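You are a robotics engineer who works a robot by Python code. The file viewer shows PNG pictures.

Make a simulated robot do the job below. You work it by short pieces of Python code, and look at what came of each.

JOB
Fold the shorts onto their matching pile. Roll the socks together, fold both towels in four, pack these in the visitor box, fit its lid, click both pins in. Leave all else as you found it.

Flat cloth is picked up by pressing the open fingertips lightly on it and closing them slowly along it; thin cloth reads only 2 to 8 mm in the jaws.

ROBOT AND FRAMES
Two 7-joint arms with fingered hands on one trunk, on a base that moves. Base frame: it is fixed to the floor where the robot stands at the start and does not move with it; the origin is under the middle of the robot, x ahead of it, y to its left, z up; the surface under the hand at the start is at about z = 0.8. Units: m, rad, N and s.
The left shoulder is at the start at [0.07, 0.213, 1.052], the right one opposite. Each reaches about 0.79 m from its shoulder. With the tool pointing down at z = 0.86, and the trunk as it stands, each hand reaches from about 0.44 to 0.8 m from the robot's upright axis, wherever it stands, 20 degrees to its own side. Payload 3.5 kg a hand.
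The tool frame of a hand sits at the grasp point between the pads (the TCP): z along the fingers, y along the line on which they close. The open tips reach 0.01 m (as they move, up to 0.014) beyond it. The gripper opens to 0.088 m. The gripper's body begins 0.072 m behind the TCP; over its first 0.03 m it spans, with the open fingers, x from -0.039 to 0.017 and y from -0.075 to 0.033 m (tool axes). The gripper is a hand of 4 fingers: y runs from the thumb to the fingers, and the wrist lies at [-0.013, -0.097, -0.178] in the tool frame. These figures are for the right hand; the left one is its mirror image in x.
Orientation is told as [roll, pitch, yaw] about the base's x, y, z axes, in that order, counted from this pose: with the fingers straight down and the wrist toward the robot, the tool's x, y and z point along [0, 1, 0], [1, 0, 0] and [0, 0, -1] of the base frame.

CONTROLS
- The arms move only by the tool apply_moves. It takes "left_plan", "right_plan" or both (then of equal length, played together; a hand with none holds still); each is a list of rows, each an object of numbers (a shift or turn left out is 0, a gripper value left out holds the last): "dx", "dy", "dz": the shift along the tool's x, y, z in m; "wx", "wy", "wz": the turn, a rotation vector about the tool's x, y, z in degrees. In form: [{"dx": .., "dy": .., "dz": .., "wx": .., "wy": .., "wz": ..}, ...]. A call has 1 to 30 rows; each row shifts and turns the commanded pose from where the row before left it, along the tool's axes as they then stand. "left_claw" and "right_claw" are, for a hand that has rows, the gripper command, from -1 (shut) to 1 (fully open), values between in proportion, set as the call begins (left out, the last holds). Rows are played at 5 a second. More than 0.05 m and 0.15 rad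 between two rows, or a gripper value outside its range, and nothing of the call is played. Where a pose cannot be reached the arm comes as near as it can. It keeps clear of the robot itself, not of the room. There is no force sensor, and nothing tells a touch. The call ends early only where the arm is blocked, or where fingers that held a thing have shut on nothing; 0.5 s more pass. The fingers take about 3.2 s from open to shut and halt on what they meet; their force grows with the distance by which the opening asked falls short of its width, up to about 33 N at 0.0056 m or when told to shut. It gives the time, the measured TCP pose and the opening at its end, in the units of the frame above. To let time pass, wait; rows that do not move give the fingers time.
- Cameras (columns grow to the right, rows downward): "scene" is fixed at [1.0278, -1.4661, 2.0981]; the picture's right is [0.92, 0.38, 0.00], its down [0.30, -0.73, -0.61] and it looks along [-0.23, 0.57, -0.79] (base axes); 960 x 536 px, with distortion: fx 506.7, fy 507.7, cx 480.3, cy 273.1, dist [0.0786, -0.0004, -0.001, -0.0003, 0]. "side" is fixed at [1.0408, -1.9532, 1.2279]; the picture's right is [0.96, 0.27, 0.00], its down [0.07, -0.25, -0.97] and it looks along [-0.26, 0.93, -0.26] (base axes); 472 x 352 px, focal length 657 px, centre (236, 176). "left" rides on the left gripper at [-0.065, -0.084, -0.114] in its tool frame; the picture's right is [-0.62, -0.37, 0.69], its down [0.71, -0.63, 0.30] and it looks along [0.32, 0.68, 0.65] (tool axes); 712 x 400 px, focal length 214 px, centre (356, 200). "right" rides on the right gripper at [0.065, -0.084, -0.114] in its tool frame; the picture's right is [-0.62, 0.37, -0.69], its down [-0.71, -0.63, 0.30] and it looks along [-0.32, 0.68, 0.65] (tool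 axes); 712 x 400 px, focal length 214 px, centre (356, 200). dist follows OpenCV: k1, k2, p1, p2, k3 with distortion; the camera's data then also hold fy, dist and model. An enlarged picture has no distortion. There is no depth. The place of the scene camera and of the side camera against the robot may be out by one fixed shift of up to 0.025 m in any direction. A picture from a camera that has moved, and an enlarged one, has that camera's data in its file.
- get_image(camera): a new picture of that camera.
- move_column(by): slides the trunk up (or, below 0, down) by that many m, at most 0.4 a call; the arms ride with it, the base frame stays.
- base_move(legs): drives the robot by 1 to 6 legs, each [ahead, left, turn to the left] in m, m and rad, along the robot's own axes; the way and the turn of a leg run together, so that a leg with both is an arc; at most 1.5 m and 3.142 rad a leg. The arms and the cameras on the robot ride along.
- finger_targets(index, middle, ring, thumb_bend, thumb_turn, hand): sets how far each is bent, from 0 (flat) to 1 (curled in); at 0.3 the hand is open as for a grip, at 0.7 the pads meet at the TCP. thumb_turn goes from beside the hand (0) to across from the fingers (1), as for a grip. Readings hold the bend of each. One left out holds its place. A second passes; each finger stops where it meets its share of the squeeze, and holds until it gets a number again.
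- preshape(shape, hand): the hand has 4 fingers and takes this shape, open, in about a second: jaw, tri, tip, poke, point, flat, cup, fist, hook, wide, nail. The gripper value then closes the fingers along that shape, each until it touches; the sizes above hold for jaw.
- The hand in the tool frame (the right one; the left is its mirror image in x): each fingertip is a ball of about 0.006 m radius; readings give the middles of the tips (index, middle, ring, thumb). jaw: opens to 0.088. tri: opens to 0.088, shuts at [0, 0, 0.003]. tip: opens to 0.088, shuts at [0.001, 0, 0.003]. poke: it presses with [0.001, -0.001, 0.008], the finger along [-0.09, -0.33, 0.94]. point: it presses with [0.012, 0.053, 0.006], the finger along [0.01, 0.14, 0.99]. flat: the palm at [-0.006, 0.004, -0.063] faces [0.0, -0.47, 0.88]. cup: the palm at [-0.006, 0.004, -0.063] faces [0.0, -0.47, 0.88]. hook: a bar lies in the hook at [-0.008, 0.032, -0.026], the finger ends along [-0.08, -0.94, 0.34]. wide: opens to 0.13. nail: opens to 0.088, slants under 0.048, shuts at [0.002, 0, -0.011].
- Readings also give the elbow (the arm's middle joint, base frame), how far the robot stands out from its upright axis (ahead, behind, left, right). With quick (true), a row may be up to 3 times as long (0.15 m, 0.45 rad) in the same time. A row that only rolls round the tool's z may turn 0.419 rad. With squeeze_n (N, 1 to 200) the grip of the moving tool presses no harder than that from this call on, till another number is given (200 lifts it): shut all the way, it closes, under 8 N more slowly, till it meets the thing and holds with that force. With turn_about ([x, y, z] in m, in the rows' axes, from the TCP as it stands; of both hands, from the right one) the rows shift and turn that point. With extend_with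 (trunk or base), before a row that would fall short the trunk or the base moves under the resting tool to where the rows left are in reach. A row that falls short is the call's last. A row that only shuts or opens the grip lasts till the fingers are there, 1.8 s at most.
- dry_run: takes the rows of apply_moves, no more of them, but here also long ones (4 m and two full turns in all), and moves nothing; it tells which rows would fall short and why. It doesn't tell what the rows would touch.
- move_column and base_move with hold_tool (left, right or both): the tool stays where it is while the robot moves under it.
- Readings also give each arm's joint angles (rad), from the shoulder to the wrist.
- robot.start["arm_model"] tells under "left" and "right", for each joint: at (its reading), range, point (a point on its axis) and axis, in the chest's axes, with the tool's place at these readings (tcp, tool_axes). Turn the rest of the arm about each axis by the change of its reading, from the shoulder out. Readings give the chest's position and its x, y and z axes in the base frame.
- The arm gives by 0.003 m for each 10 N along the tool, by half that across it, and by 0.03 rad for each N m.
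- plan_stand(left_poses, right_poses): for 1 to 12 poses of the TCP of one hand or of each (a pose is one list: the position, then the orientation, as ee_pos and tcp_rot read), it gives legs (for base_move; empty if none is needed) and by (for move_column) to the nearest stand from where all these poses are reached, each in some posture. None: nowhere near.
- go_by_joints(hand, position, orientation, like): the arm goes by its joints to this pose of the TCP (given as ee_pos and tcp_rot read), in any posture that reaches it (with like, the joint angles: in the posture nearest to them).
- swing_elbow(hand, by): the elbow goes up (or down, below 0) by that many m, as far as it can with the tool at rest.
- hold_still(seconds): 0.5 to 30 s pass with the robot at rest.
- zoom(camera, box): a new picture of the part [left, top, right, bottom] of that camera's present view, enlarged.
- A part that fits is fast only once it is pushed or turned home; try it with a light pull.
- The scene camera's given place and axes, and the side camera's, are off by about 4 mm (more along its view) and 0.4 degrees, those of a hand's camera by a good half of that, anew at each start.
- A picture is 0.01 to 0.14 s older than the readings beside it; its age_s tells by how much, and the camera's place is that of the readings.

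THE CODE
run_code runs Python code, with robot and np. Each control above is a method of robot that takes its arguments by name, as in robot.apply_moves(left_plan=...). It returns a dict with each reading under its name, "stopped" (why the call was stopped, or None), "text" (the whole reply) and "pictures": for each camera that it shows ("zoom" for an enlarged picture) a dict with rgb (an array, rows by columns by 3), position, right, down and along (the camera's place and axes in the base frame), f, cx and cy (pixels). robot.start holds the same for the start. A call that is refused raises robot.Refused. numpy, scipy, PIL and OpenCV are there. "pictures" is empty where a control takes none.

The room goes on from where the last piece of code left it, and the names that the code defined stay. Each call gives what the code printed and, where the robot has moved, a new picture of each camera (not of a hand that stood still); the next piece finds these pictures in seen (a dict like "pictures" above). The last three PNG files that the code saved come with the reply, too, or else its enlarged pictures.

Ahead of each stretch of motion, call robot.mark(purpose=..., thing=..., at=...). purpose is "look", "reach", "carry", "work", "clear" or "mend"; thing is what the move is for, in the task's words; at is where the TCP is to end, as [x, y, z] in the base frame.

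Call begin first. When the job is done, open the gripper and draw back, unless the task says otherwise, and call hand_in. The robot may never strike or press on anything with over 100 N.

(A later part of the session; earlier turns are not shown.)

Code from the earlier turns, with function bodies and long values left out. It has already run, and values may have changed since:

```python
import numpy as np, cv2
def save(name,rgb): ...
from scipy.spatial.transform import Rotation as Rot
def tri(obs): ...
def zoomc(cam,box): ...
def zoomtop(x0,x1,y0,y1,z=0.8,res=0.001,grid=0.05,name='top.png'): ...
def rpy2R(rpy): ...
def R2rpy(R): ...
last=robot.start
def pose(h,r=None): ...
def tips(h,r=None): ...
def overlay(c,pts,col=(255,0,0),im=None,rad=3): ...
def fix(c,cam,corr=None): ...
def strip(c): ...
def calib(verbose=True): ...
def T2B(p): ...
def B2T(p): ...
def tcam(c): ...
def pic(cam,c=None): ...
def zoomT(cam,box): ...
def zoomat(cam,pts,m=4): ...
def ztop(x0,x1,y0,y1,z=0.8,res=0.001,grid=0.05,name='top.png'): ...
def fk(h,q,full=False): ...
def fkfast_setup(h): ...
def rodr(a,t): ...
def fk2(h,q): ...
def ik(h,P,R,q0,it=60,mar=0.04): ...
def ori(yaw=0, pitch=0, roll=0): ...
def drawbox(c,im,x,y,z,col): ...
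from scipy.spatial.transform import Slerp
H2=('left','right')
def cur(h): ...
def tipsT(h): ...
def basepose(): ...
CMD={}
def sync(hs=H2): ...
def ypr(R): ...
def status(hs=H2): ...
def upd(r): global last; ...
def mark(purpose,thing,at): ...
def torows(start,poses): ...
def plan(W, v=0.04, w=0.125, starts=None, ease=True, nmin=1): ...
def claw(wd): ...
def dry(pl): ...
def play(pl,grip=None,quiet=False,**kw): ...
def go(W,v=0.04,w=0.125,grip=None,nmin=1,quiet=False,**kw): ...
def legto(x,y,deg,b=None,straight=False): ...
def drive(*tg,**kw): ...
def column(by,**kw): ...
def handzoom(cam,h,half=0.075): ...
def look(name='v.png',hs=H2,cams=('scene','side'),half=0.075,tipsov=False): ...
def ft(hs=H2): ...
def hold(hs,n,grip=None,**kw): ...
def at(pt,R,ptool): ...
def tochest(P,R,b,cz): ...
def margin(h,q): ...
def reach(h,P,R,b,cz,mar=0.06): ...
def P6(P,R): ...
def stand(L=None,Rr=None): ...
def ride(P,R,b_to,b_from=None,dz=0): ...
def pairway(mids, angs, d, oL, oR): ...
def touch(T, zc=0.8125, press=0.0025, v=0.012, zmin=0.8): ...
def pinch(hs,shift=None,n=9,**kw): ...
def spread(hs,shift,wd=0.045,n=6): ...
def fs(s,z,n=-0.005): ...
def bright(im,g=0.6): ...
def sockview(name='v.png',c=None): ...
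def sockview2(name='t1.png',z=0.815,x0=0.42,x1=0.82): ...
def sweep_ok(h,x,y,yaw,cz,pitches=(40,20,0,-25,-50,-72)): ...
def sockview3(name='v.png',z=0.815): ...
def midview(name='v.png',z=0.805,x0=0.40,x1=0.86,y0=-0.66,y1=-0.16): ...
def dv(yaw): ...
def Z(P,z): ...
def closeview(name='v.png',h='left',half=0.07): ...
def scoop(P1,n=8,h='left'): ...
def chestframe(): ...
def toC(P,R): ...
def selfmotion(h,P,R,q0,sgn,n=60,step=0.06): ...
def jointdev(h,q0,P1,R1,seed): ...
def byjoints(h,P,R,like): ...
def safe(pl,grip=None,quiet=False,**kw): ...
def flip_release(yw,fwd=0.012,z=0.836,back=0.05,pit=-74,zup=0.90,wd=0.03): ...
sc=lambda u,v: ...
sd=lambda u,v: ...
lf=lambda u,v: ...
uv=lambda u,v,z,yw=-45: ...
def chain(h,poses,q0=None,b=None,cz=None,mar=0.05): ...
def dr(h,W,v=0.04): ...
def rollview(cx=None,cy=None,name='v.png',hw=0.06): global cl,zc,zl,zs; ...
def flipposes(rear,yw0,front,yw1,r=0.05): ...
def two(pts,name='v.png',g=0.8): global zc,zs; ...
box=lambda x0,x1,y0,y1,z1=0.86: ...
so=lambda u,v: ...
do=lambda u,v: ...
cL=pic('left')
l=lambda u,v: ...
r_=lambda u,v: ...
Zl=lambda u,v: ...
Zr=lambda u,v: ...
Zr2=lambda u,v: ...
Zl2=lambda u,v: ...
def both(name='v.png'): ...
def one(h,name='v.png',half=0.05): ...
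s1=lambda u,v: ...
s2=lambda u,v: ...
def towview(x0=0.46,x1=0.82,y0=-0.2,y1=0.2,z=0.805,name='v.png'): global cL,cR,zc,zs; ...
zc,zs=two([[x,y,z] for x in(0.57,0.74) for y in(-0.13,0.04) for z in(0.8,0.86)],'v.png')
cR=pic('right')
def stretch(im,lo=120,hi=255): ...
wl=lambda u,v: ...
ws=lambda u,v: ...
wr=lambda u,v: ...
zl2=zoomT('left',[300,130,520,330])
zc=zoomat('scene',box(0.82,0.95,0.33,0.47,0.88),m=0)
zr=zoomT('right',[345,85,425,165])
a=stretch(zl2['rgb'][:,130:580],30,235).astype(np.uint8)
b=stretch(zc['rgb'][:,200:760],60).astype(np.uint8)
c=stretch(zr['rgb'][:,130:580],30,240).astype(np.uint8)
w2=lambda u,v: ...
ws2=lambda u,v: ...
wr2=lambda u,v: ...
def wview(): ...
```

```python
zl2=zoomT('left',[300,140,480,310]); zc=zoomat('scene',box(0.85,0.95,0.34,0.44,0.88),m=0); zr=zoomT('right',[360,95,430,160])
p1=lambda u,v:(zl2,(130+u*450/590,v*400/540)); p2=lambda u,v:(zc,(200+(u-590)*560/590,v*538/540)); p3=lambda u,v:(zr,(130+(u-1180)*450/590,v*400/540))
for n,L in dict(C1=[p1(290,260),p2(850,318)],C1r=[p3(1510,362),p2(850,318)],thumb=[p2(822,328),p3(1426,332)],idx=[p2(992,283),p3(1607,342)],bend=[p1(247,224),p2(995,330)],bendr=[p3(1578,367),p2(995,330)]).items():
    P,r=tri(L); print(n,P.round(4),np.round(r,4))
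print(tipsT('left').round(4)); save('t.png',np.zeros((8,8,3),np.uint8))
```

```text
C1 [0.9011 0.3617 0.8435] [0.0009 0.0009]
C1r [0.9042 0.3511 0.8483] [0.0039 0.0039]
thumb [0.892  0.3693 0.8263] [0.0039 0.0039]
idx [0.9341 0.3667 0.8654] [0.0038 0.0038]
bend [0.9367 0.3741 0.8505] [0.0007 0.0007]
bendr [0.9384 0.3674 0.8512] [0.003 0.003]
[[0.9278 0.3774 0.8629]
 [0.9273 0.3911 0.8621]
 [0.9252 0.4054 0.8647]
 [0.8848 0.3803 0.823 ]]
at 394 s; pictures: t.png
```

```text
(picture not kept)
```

```python
P0=CMD['left'][0].copy()
pl={'left':[(P0+np.array([0.018*a,0,0.003*b]),ori(2,44)) for a,b in ((0.15,0),(0.35,0),(0.55,0),(0.72,0.1),(0.87,0.3),(0.97,0.6),(1,0.9),(1,1),(1,1),(1,1))]}
play(pl,grip={'left':0}); ft(['left'])
mark('work','white towel',[0.66,0.30,1.2])
safe(plan({'left':[((0.918,0.383,0.875),ori(2,42)),((0.905,0.388,0.91),ori(2,40))]},v=0.01)); ft(['left'])
zl2=zoomT('left',[280,120,520,330]); zc=zoomat('scene',box(0.85,0.97,0.34,0.5,0.94),m=0)
save('v.png',np.hstack([cv2.resize(zl2['rgb'][:,100:612],(768,600)),cv2.resize(zc['rgb'][:,130:830],(780,600))]))
```

```text
t 396.4 base 0.266 0.059 0.2 chest z 1.191 
  left [0.9221 0.3814 0.8475] ypr [ 2.  43.9 -0. ] err mm [ 0.1  0.4 -1. ] w 0.0000 q [ 1.38  0.71  0.6   1.26 -0.78  0.7  -1.26]
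  tips left [[-4.9, 0.3, 3.6], [10.2, 1.7, 2.8], [23.6, -1.4, -1.0], [-0.3, -10.9, 2.6]] z [0.8451 0.8467 0.8473 0.8381]
t 398.5 base 0.266 0.059 0.2 chest z 1.192 
  left [0.9053 0.3882 0.909 ] ypr [ 2.1 40.   0.1] err mm [ 0.3  0.2 -1. ] w 0.0000 q [ 1.64  0.89  0.6   1.58 -0.59  0.69 -1.34]
  tips left [[-5.0, 0.9, 3.3], [10.6, 1.4, 2.9], [23.1, -1.1, 0.3], [-0.5, -10.3, 3.4]] z [0.907  0.9077 0.9081 0.8998]
at 399 s; pictures: scene, left, side, v.png
```

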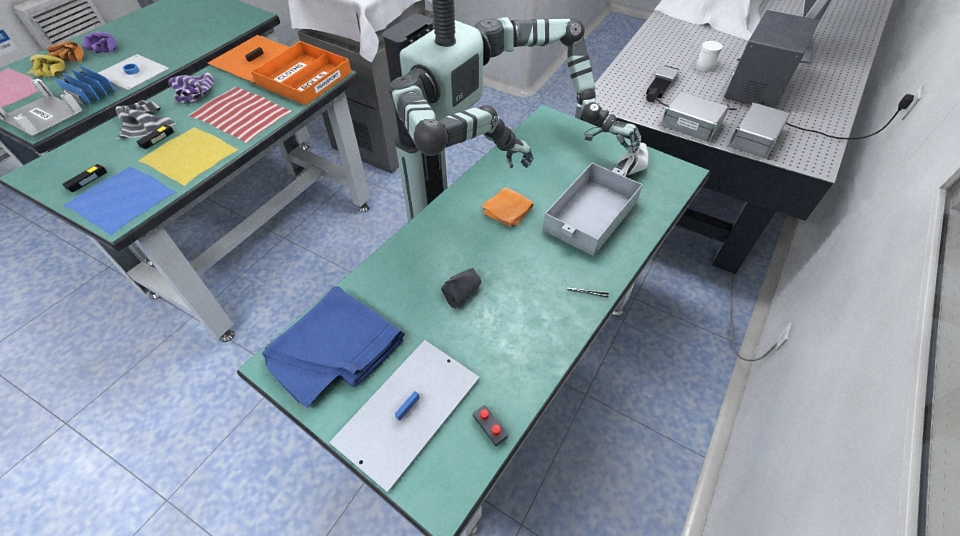

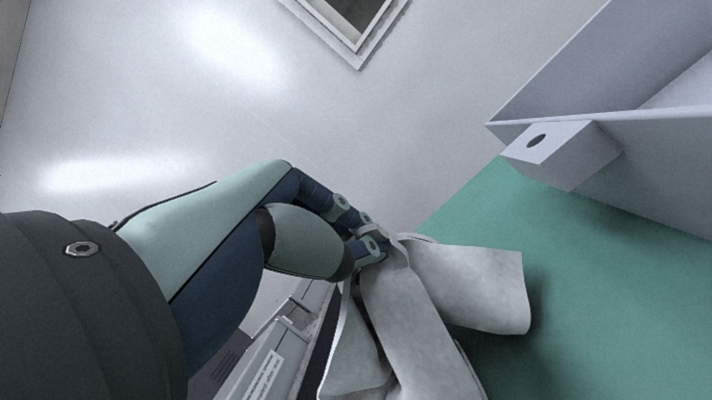

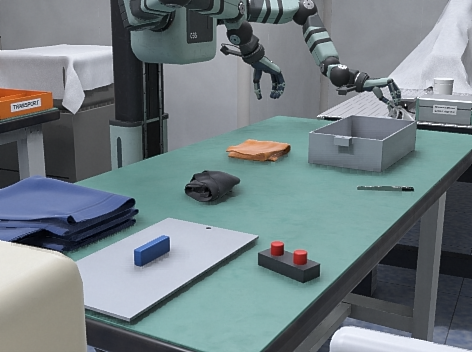

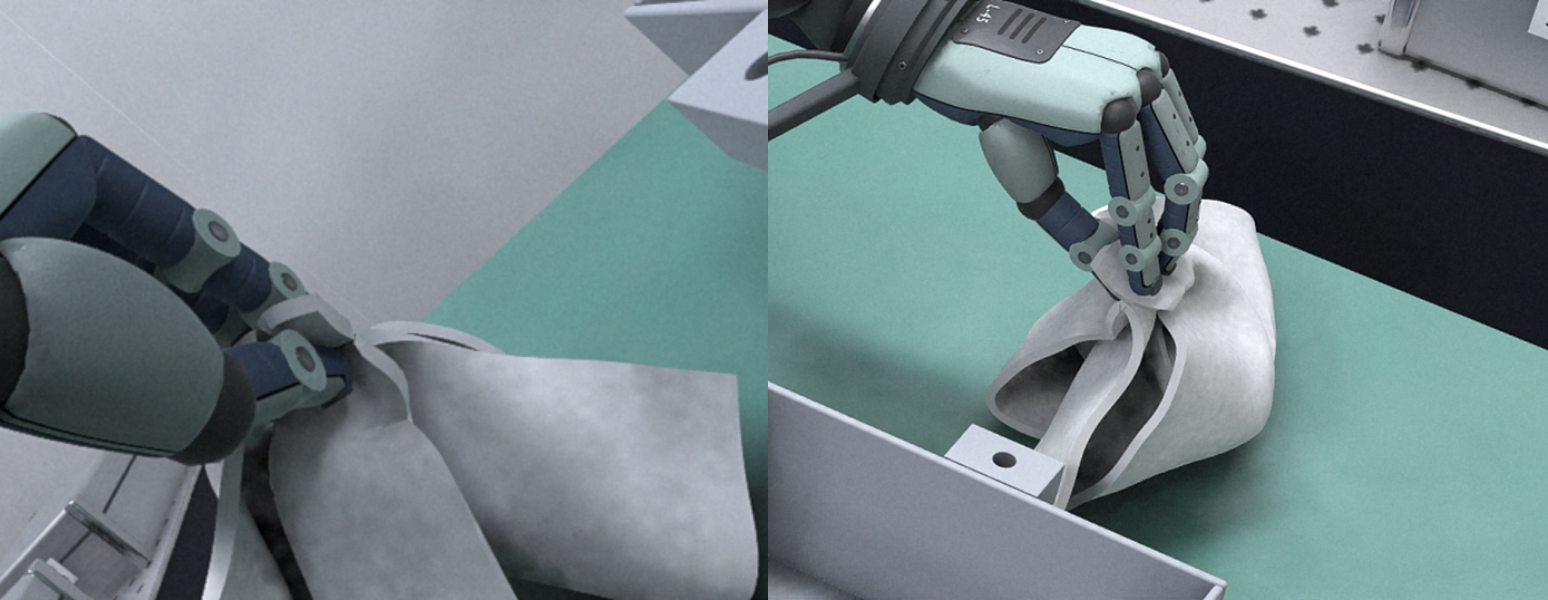

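```python
safe(plan({'left':[((0.885,0.40,1.00),ori(2,38)),((0.82,0.40,1.10),ori(0,34)),((0.72,0.37,1.13),ori(-10,28))]},v=0.025)); ft(['left'])
def hang(cx,cy,z1,name='v.png',hw=0.12):
    global zc,zs,cL,cR
    pts=[[x,y,z] for x in(cx-hw*0.6,cx+hw*0.6) for y in(cy-hw,cy+hw) for z in(0.8,z1)]
    zc=zoomat('scene',pts,m=0); zs=zoomat('side',pts,m=0); cL=pic('left'); cR=pic('right')
    top=np.hstack([cv2.resize(zc['rgb'],(960,538)),cv2.resize(zs['rgb'],(721,538),interpolation=cv2.INTER_CUBIC)])
    d=np.zeros((472,1681,3),np.uint8); d[:,:840]=cv2.resize(cL['rgb'],(840,472)); d[:,841:]=cv2.resize(cR['rgb'],(840,472))
    save(name,np.vstack([top,d]))
hang(0.72,0.37,1.15)
```

```text
t 402.1 base 0.266 0.059 0.2 chest z 1.193 
  left [0.7202 0.37   1.13  ] ypr [-9.8 27.9  0.1] err mm [ 0.2 -0.   0. ] w 0.0000 q [ 2.75  1.66  0.93  2.4   1.05  0.3  -1.03]
  tips left [[-5.0, 0.9, 3.3], [9.5, -1.2, 2.2], [23.1, -1.1, 0.3], [-0.5, -10.3, 3.4]] z [1.1275 1.1275 1.1293 1.1222]
at 403 s; pictures: scene, left, side, v.png
```

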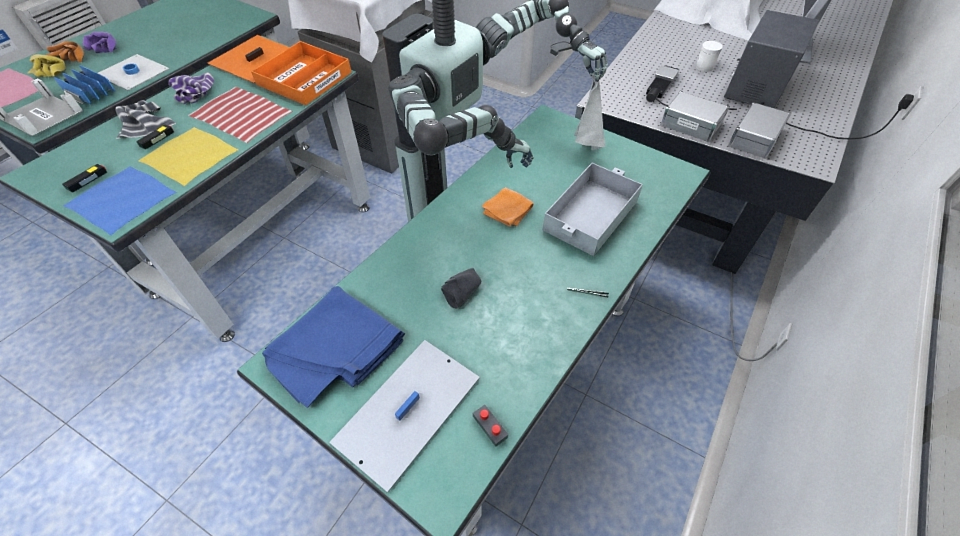

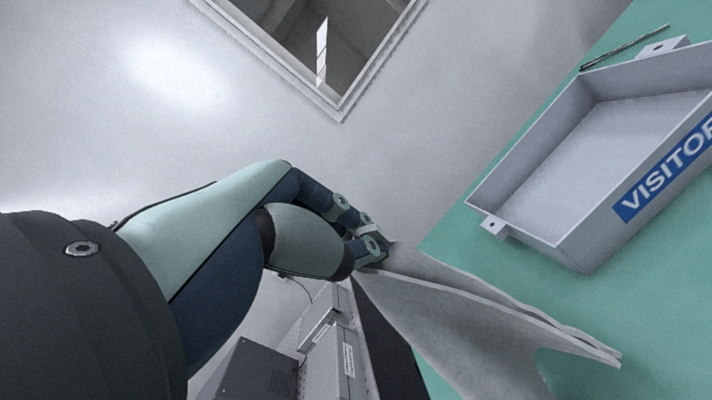

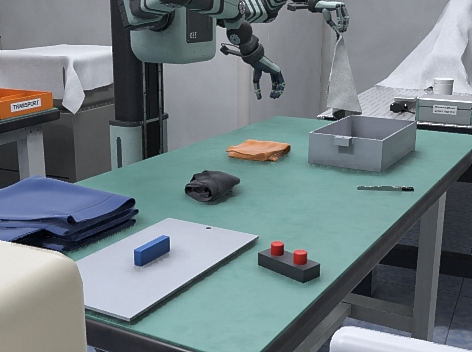

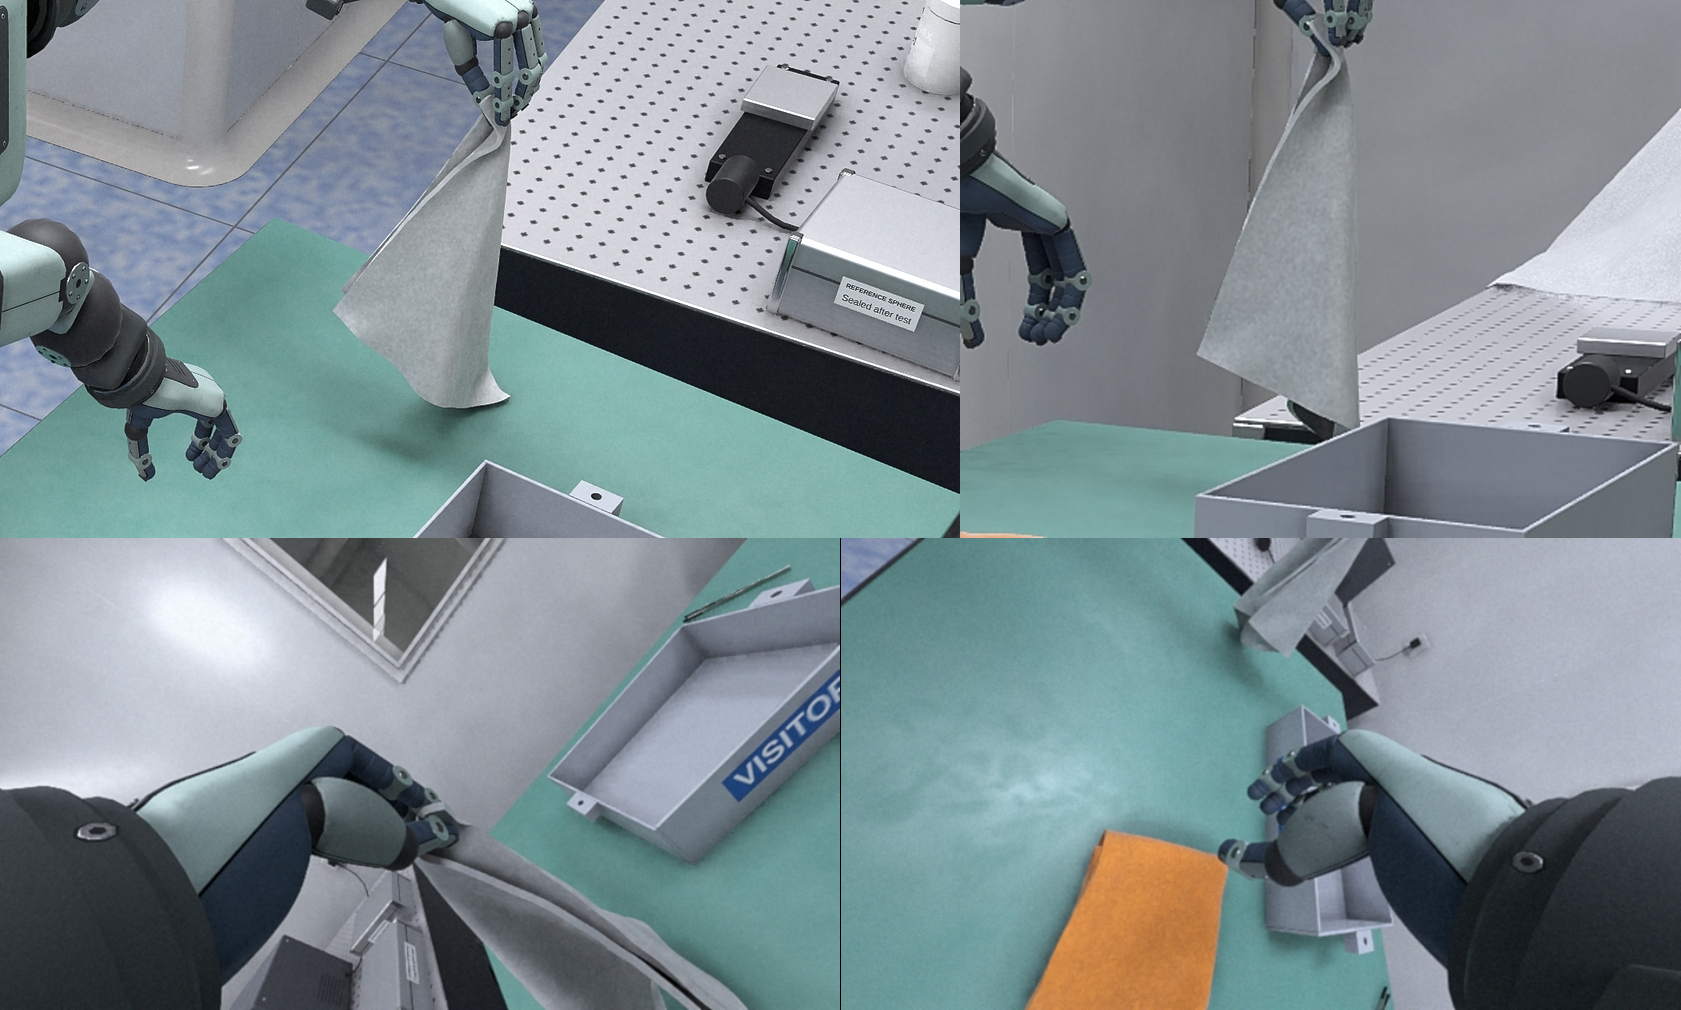

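```python
s1=lambda u,v:(zc,(u,v)); s2=lambda u,v:(zs,((u-960)*472/721,v*352/538))
P,r=tri([s1(334,312),s2(1197,354)]); print(P.round(4),r)
zA=zoomat('scene',[P+d for d in([-.05,-.05,-.06],[.05,.05,.08])],m=0); zB=zoomat('side',[P+d for d in([-.05,-.05,-.06],[.05,.05,.08])],m=0)
zL=zoomT('left',[520,290,680,400]); zR=zoomT('right',[310,0,450,110])
g=lambda c,lo=40,hi=230: cv2.resize(stretch(c['rgb'],lo,hi).astype(np.uint8),(860,484),interpolation=cv2.INTER_CUBIC)
save('v.png',np.vstack([np.hstack([g(zA),g(zB)]),np.hstack([g(zL),g(zR)])]))
```

```text
[0.6174 0.3511 0.9031] [np.float64(0.013126830938128596), np.float64(0.01312683093812865)]
at 405 s; pictures: v.png
```

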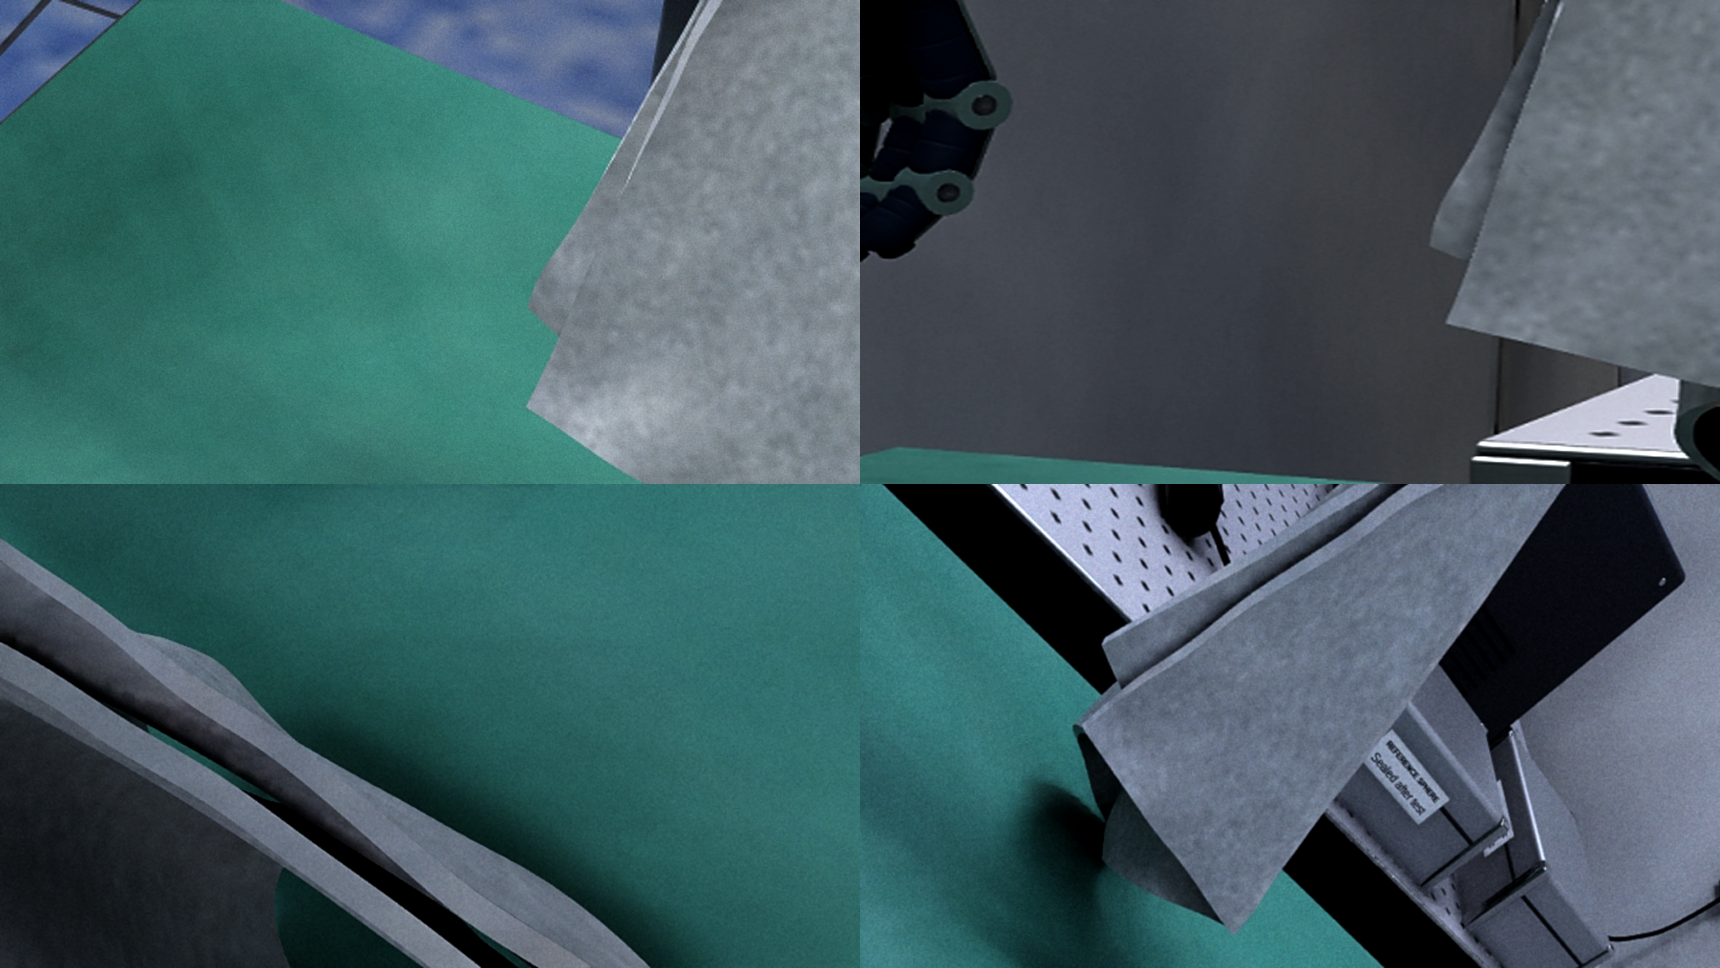

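```python
upd(robot.hold_still(seconds=1.5))
P=np.array([0.65,0.35,0.90])
def hang4(P,boxL,boxR,d=0.07):
    global zA,zB,zL,zR
    zA=zoomat('scene',[P+e for e in([-d,-d,-d],[d,d,d])],m=0); zB=zoomat('side',[P+e for e in([-d,-d,-d],[d,d,d])],m=0)
    zL=zoomT('left',boxL); zR=zoomT('right',boxR)
    g=lambda c,lo=30,hi=230: cv2.resize(stretch(c['rgb'],lo,hi).astype(np.uint8),(860,484),interpolation=cv2.INTER_CUBIC)
    save('v.png',np.vstack([np.hstack([g(zA),g(zB)]),np.hstack([g(zL),g(zR)])]))
qa=lambda u,v:(zA,(u*960/860,v*538/484)); qb=lambda u,v:(zB,((u-860)*472/860,v*352/484)); ql=lambda u,v:(zL,(u*712/860,(v-484)*400/484)); qr=lambda u,v:(zR,((u-860)*712/860,(v-484)*400/484))
hang4(P,[356,200,712,400],[290,0,470,110])
```

```text
at 409 s; pictures: scene, side, v.png
```

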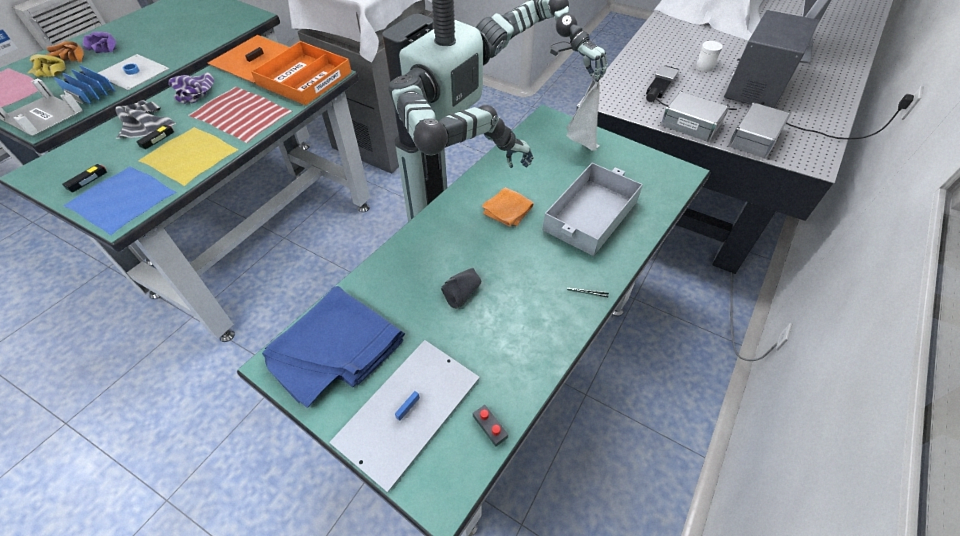

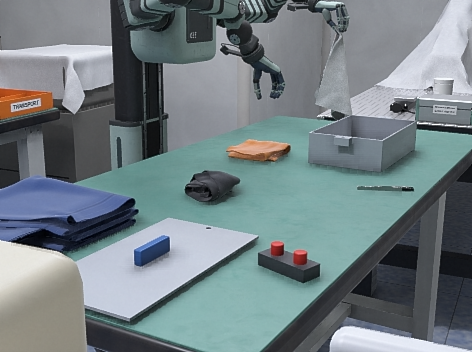

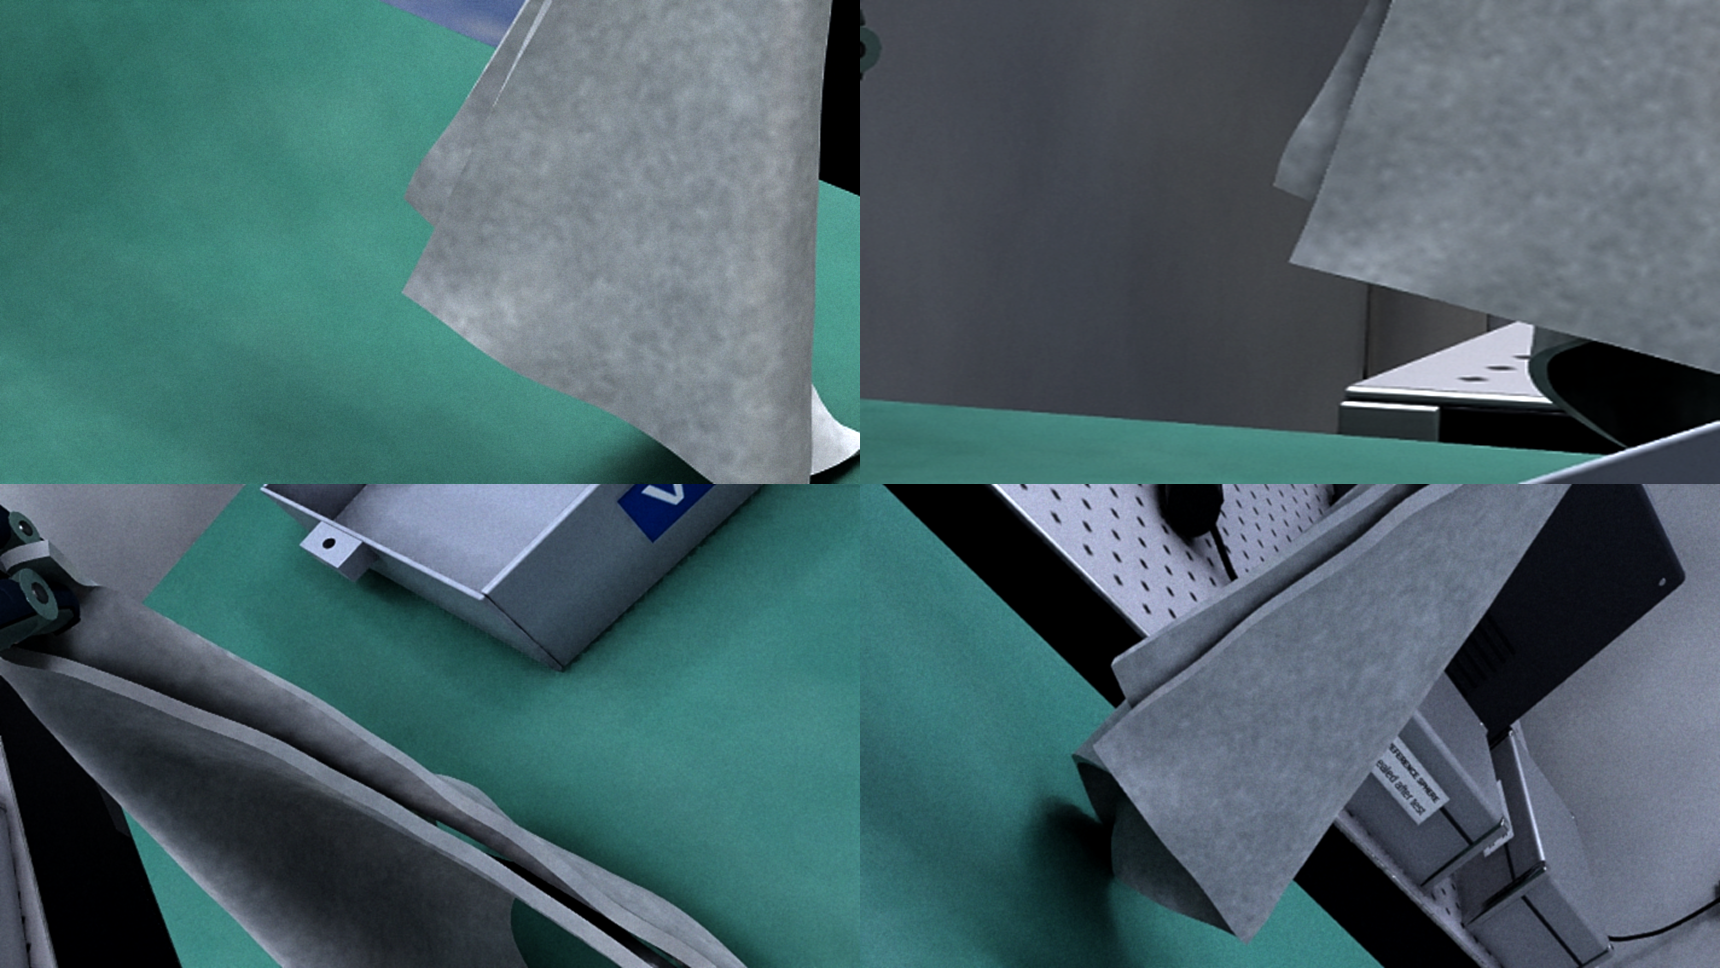

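```python
for n,L in dict(N=[qa(402,292),qb(1289,262)],Nr=[qa(402,292),qb(1289,262),qr(1095,749)],F=[qa(405,198),qb(1273,185)],Fr=[qa(405,198),qb(1273,185),qr(1113,665)],cone=[qa(790,470),qr(1245,940)]).items():
    P,r=tri(L); print(n,P.round(4),np.round(r,4))
for pa in [(480,345),(560,388),(640,425),(710,478)]:
    best=[]
    for t in np.linspace(0,1,60):
        q=np.array([1289,262])+(np.array([1719,372])-[1289,262])*t
        P,r=tri([qa(*pa),qb(*q)]); best.append((r[0],P))
    print(pa,min(best,key=lambda b:b[0])[1].round(4))
for pa in [(435,225),(470,150),(510,70),(548,5)]:
    best=[]
    for t in np.linspace(0,1.5,90):
        q=np.array([1289,262])+(np.array([1392,0])-[1289,262])*t
        P,r=tri([qa(*pa),qb(*q)]); best.append((r[0],P))
    print(pa,min(best,key=lambda b:b[0])[1].round(4))
```

```text
N [0.6536 0.3353 0.8972] [0.0009 0.0009]
Nr [0.6583 0.3254 0.8999] [0.0045 0.0011 0.0036]
F [0.6441 0.3472 0.9178] [0.0006 0.0006]
Fr [0.6489 0.3375 0.9203] [0.0044 0.0009 0.0037]
cone [0.7716 0.3502 0.8721] [0.007 0.007]
(480, 345) [0.6797 0.334  0.8918]
(560, 388) [0.7039 0.339  0.8849]
(640, 425) [0.7266 0.3471 0.8775]
(710, 478) [0.7517 0.3443 0.8725]
(435, 225) [0.6515 0.3521 0.9093]
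(470, 150) [0.6567 0.3561 0.9342]
(510, 70) [0.6657 0.3542 0.965 ]
(548, 5) [0.6783 0.344  0.9965]
at 409 s; pictures: none, as the robot has not moved
```

```python
def frame(zdir,xup):
    z=np.array(zdir,float); z/=np.linalg.norm(z); x=np.array(xup,float); x-=z*(x@z); x/=np.linalg.norm(x); return np.column_stack([x,np.cross(z,x),z])
b3=(0.08,0.22,0)
def Rhs(az,dn=16): return frame(dv(az)*np.cos(np.radians(dn))-np.array([0,0,np.sin(np.radians(dn))]),(0,0,1))
for az in (35,48,60):
    Rg=Rhs(az); N=np.array([0.665,0.24,0.96]); Pw=N+Rg@np.array([-0.013,-0.097,-0.178])
    seqR=[(N-Rg[:,2]*0.08,Rg),(N,Rg)]
    Rs=Slerp([0,1],Rot.from_matrix([Rg,ori(6,22)]))(np.linspace(0,1,8)).as_matrix()
    seqR+=[(N+(np.array([0.585,0.10,1.12])-N)*a,R) for a,R in zip(np.linspace(0,1,8),Rs)]
    print(az,Pw.round(3))
    for q,e in chain('right',seqR,[1.5,0.3,0.8,1.8,0.3,0.3,0.3],b3,1.193)[::2]: print('  ',q.round(2),round(e,4))
print(reach('left',np.array([0.68,0.30,1.19]),ori(35,28),b3,1.193))
```

```text
35 [0.466 0.219 0.997]
   [1.47 0.41 1.13 2.06 0.31 1.69 0.55] 0.0
   [1.45 0.22 1.13 1.7  0.29 1.5  0.56] 0.0
   [1.47 0.5  1.39 1.99 0.6  1.41 0.19] 0.0
   [ 0.85  0.41  2.52  2.13  1.42  1.4  -0.41] 0.0029
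   [1.92 0.66 1.53 2.23 1.41 0.75 0.07] 0.0
48 [0.476 0.175 0.997]
   [ 1.83  0.17  0.33  2.05 -0.96  1.39  0.03] 0.0001
   [ 1.49  0.31  0.88  1.74 -0.57  1.22 -0.11] 0.0002
   [ 1.54  0.62  1.21  2.03  0.04  1.17 -0.28] 0.0001
   [ 1.51  0.69  1.71  2.15  1.1   1.04 -0.02] 0.0
   [ 1.84  0.69  1.64  2.22  1.42  0.73 -0.03] 0.0
60 [0.494 0.137 0.997]
   [ 1.55  0.66  0.79  2.   -0.77  0.86 -0.4 ] 0.0002
   [ 1.47  0.43  0.9   1.74 -0.58  0.9  -0.21] 0.0
   [ 1.73  0.62  0.98  2.01 -0.03  0.93 -0.19] 0.0002
   [ 1.99  0.67  1.1   2.16  0.64  0.83 -0.01] 0.0001
   [ 2.24  0.65  1.13  2.24  1.02  0.62 -0.01] 0.0001
[ 2.45285824 -0.26257775  0.77727158  1.35140416  1.35165783 -0.04407737  0.38361839]
at 409 s; pictures: none, as the robot has not moved
```

```python
mark('work','white towel',[0.66,0.34,1.19])
drive(b3,hold_tool='left')
Rg=Rhs(58); PreR=np.array([0.651,0.266,0.962])-Rg[:,2]*0.085
W={'left':[((0.70,0.36,1.18),ori(10,28)),((0.66,0.34,1.19),ori(44,26))],'right':[((0.53,0.165,0.985),Rot.from_matrix([CMD['right'][1],Rg]).mean().as_matrix()),(PreR,Rg)]}
pl=plan(W,v=0.025,w=0.11); print(len(pl['left']))
r=robot.dry_run(**{h+'_plan':torows(CMD[h],pl[h][:30]) for h in pl}); print(r['text'][:500])
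for h in H2:
    for q,e in chain(h,pl[h],last[h+'_joint angles'],mar=0.02)[::4]: print(h,q.round(2),round(e,4))
```

```text
t 414.9 base 0.074 0.221 0.3 chest z 1.193 
  left [0.7189 0.3727 1.1293] ypr [-9.8 27.9  0.4] err mm [0. 0. 0.] w 0.0000 q [ 2.27  0.63  0.91  1.79  0.56  0.44 -0.67]
  right [0.4524 0.1837 0.9596] ypr [60.1 -0.   0.1] err mm [0. 0. 0.] w 0.0314 q [ 1.84  0.72  1.26  2.33  0.78  0.27 -1.09]
19
every row is in reach
left fingertips at the last pose, as now bent (base frame): [[0.727, 0.164, 1.188], [0.718, 0.175, 1.187], [0.711, 0.187, 1.189], [0.717, 0.163, 1.183]]
right fingertips at the last pose, as now bent (base frame): [[0.655, 0.029, 0.99], [0.652, 0.026, 0.976], [0.648, 0.021, 0.964], [0.624, 0.058, 0.985]]
left [ 2.25  0.6   0.92  1.75  0.58  0.43 -0.66] 0.0003
left [ 2.31  0.49  0.97  1.73  0.83  0.45 -0.4 ] 0.0
left [ 2.35  0.37  1.01  1.7   1.07  0.44 -0.16] 0.0
left [2.34 0.16 1.04 1.57 1.36 0.35 0.14] 0.0
left [ 2.42 -0.13  0.85  1.41  1.44  0.03  0.36] 0.0
right [ 1.82  0.75  1.26  2.3   0.74  0.25 -1.11] 0.0
right [ 1.69  0.98  1.29  2.28  0.5   0.29 -1.05] 0.0
right [ 1.52  1.06  1.3   2.24  0.2   0.39 -0.95] 0.0
right [ 1.32  1.02  1.31  2.2  -0.15  0.56 -0.85] 0.0
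right [ 1.13  0.83  1.36  2.11 -0.54  0.8  -0.81] 0.0
at 415 s; pictures: scene, right, left, side
```

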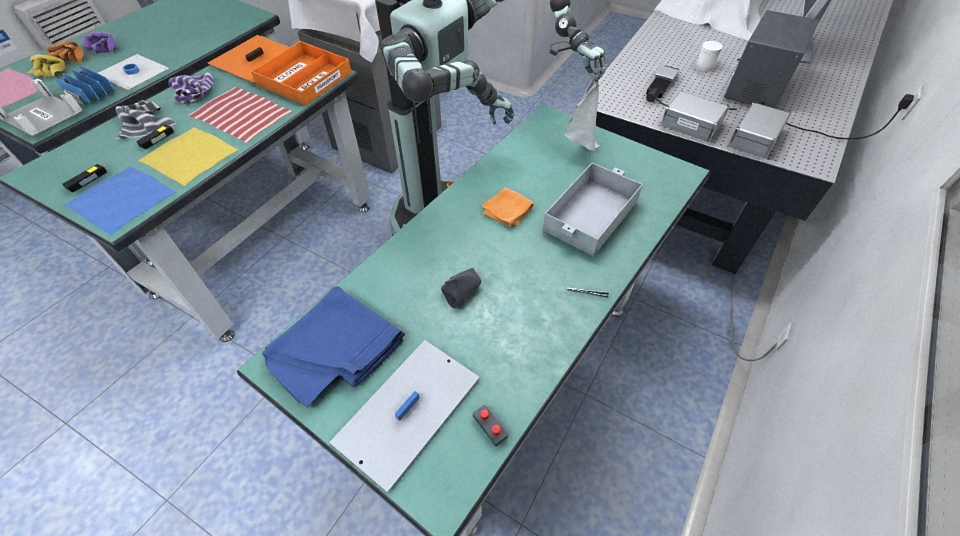

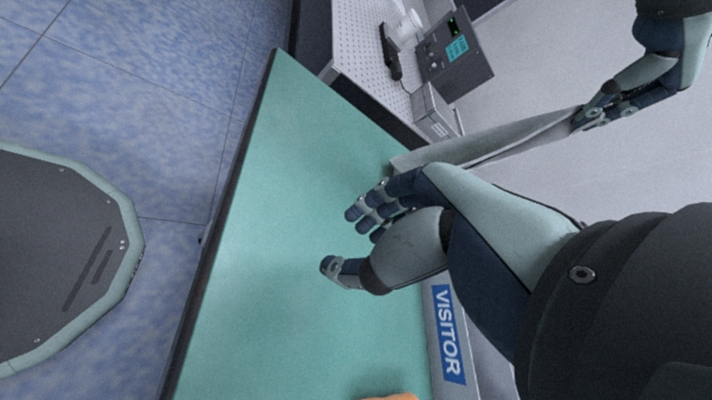

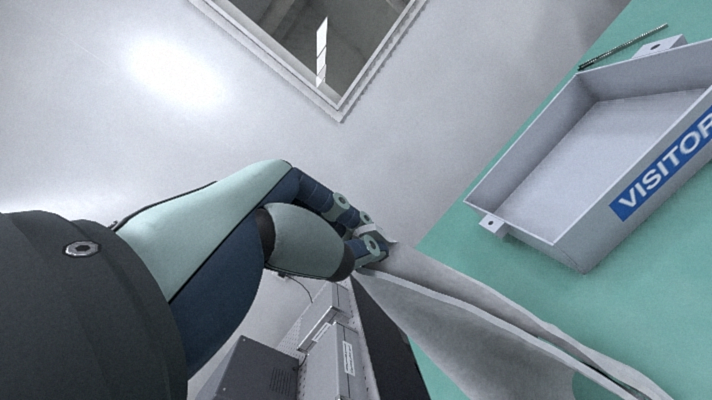

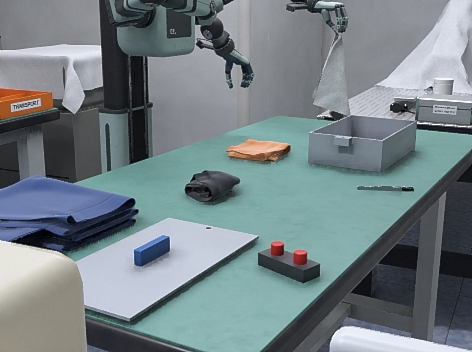

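```python
mark('reach','white towel',[0.655,0.275,0.96])
play(pl,grip={'right':0.03})
upd(robot.hold_still(seconds=1.5))
hang4(np.array([0.65,0.27,0.96]),[356,200,712,400],[200,110,460,330],d=0.08)
```

```text
t 420.3 base 0.074 0.221 0.3 chest z 1.193 
  left [0.6591 0.3424 1.1905] ypr [44.  26.1  0.1] err mm [-0.9  2.4  0.5] w 0.0000 q [ 2.48 -0.22  0.78  1.4   1.46 -0.11  0.44]
  right [0.6076 0.1983 0.9865] ypr [-31.8  -0.2  74.1] err mm [-0.1  1.6  1.1] w 0.0314 q [ 1.06  0.73  1.37  2.08 -0.73  0.89 -0.85]
at 422 s; pictures: scene, right, left, side, v.png
```

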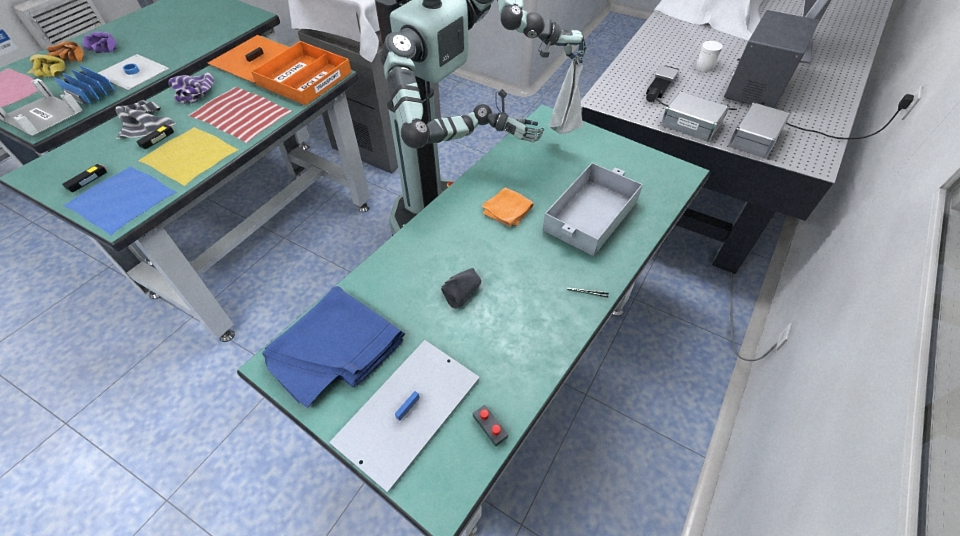

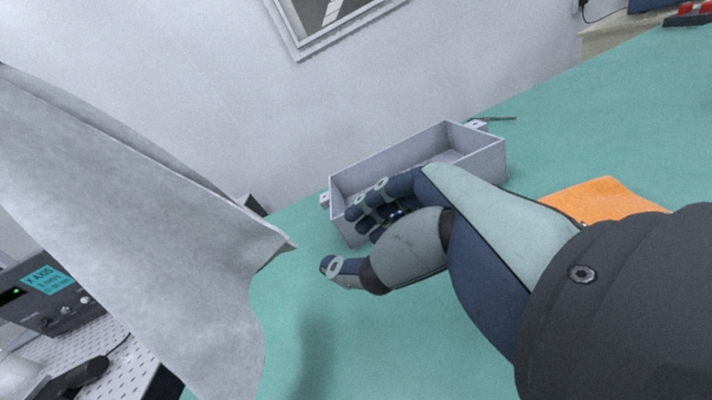

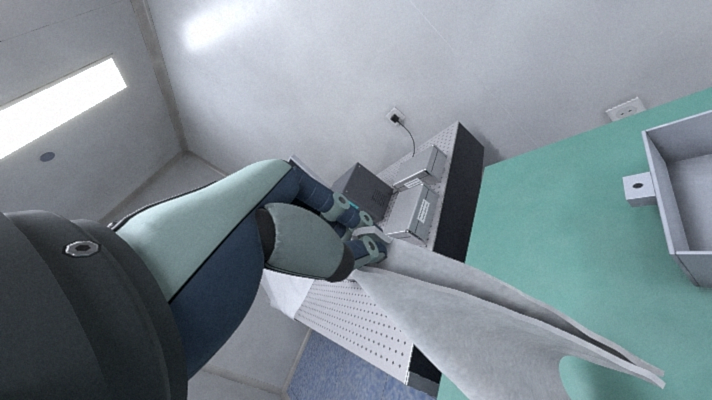

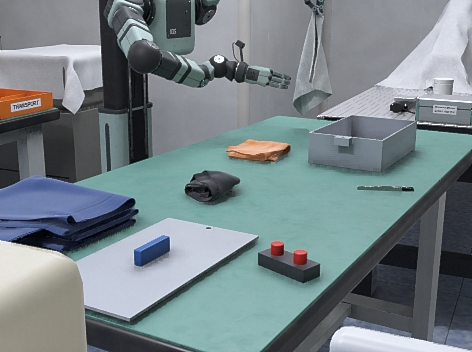

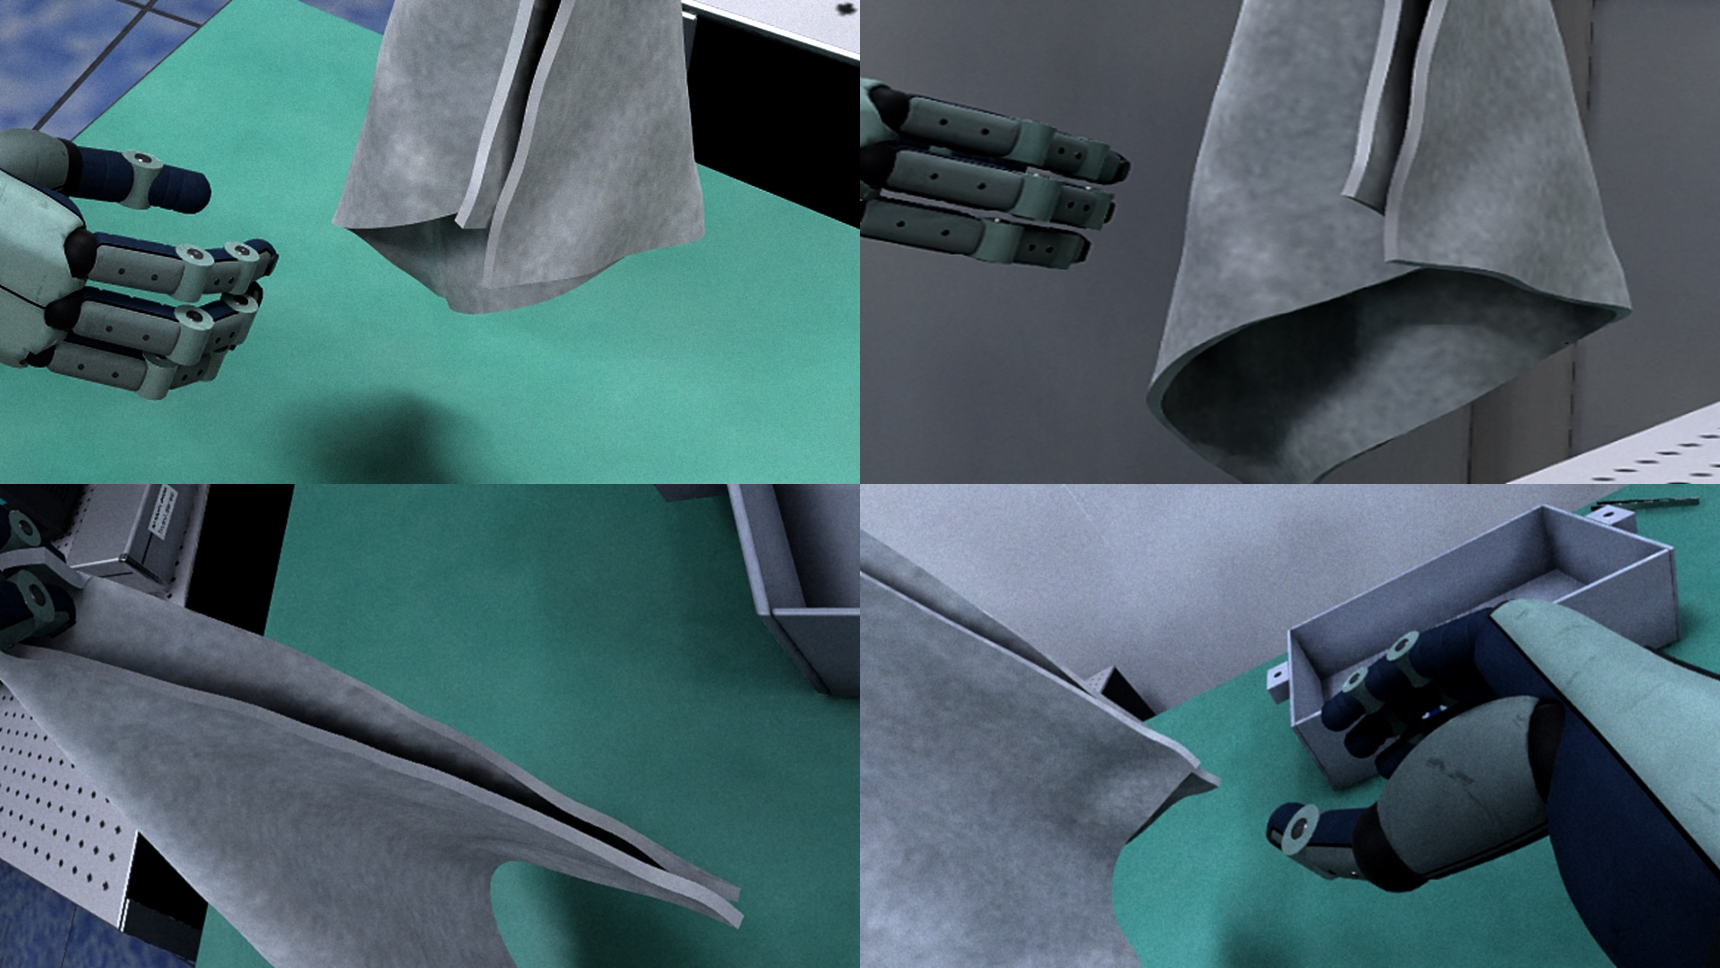

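```python
for n,L in dict(N=[qa(486,286),qb(1391,260)],NR=[qa(486,286),qr(1219,783)],NL=[ql(740,893),qr(1219,783)],F=[qa(462,220),qb(1348,195)],FR=[qa(462,220),qr(1198,766)],FL=[ql(742,921),qr(1198,766)],rightfold=[qa(704,236),qb(1631,308)],leftfold=[qa(333,222),qb(1148,400)],idx=[qa(262,258),qb(1112,165)]).items():
    P,r=tri(L); print(n,P.round(4),np.round(r,4))
print(tipsT('right').round(4))
for pa in [(520,281),(560,274),(620,259),(670,247)]:
    best=[]; pts=[(1391,260),(1430,264),(1470,269),(1510,280),(1560,297),(1631,308)]
    for i in range(len(pts)-1):
      for t in np.linspace(0,1,20):
        q=np.array(pts[i])*(1-t)+np.array(pts[i+1])*t
        P,r=tri([qa(*pa),qb(*q)]); best.append((r[0],P))
    print(pa,min(best,key=lambda b:b[0])[1].round(4))
```

```text
N [0.6744 0.2727 0.9557] [0.001 0.001]
NR [0.6742 0.267  0.955 ] [0.004 0.004]
NL [0.6758 0.2681 0.9501] [0.0022 0.0022]
F [0.6625 0.2713 0.9773] [0.0006 0.0006]
FR [0.6632 0.2642 0.9765] [0.0049 0.0049]
FL [0.6641 0.2644 0.9716] [0.0022 0.0022]
rightfold [0.703  0.3738 0.9292] [0.0003 0.0003]
leftfold [0.5693 0.3576 0.8872] [0.0006 0.0006]
idx [0.6305 0.1956 0.993 ] [0.0004 0.0004]
[[0.628  0.1911 0.9905]
 [0.6252 0.1875 0.9766]
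 [0.6234 0.1815 0.9646]
 [0.59   0.2102 0.9855]]
(520, 281) [0.6798 0.2841 0.9536]
(560, 274) [0.6868 0.2996 0.9502]
(620, 259) [0.6928 0.3319 0.9398]
(670, 247) [0.699  0.3566 0.933 ]
at 422 s; pictures: none, as the robot has not moved
```

```python
Rg=Rhs(64,13); GN=np.array([0.680,0.284,0.9625])+dv(-26)*0.011
safe(plan({'right':[(GN-Rg[:,2]*0.05+[0,0,-0.004],Rg),(GN,Rg)]},v=[0.012,0.008])); ft(['right'])
hang4(np.array([0.675,0.275,0.965]),[560,300,712,400],[270,190,420,310],d=0.045)
```

```text
t 426.9 base 0.074 0.221 0.3 chest z 1.193 
  right [0.6894 0.2814 0.9629] ypr [-26.1  -0.   77. ] err mm [-0.4  2.2  0.4] w 0.0314 q [ 1.1   0.43  1.45  1.58 -0.44  0.66 -0.55]
  tips right [[5.4, 21.0, 3.7], [-9.2, 20.5, 3.1], [-22.4, 22.2, 0.6], [-0.6, -21.4, 1.5]] z [0.9673 0.9532 0.9409 0.962 ]
at 427 s; pictures: scene, right, side, v.png
```

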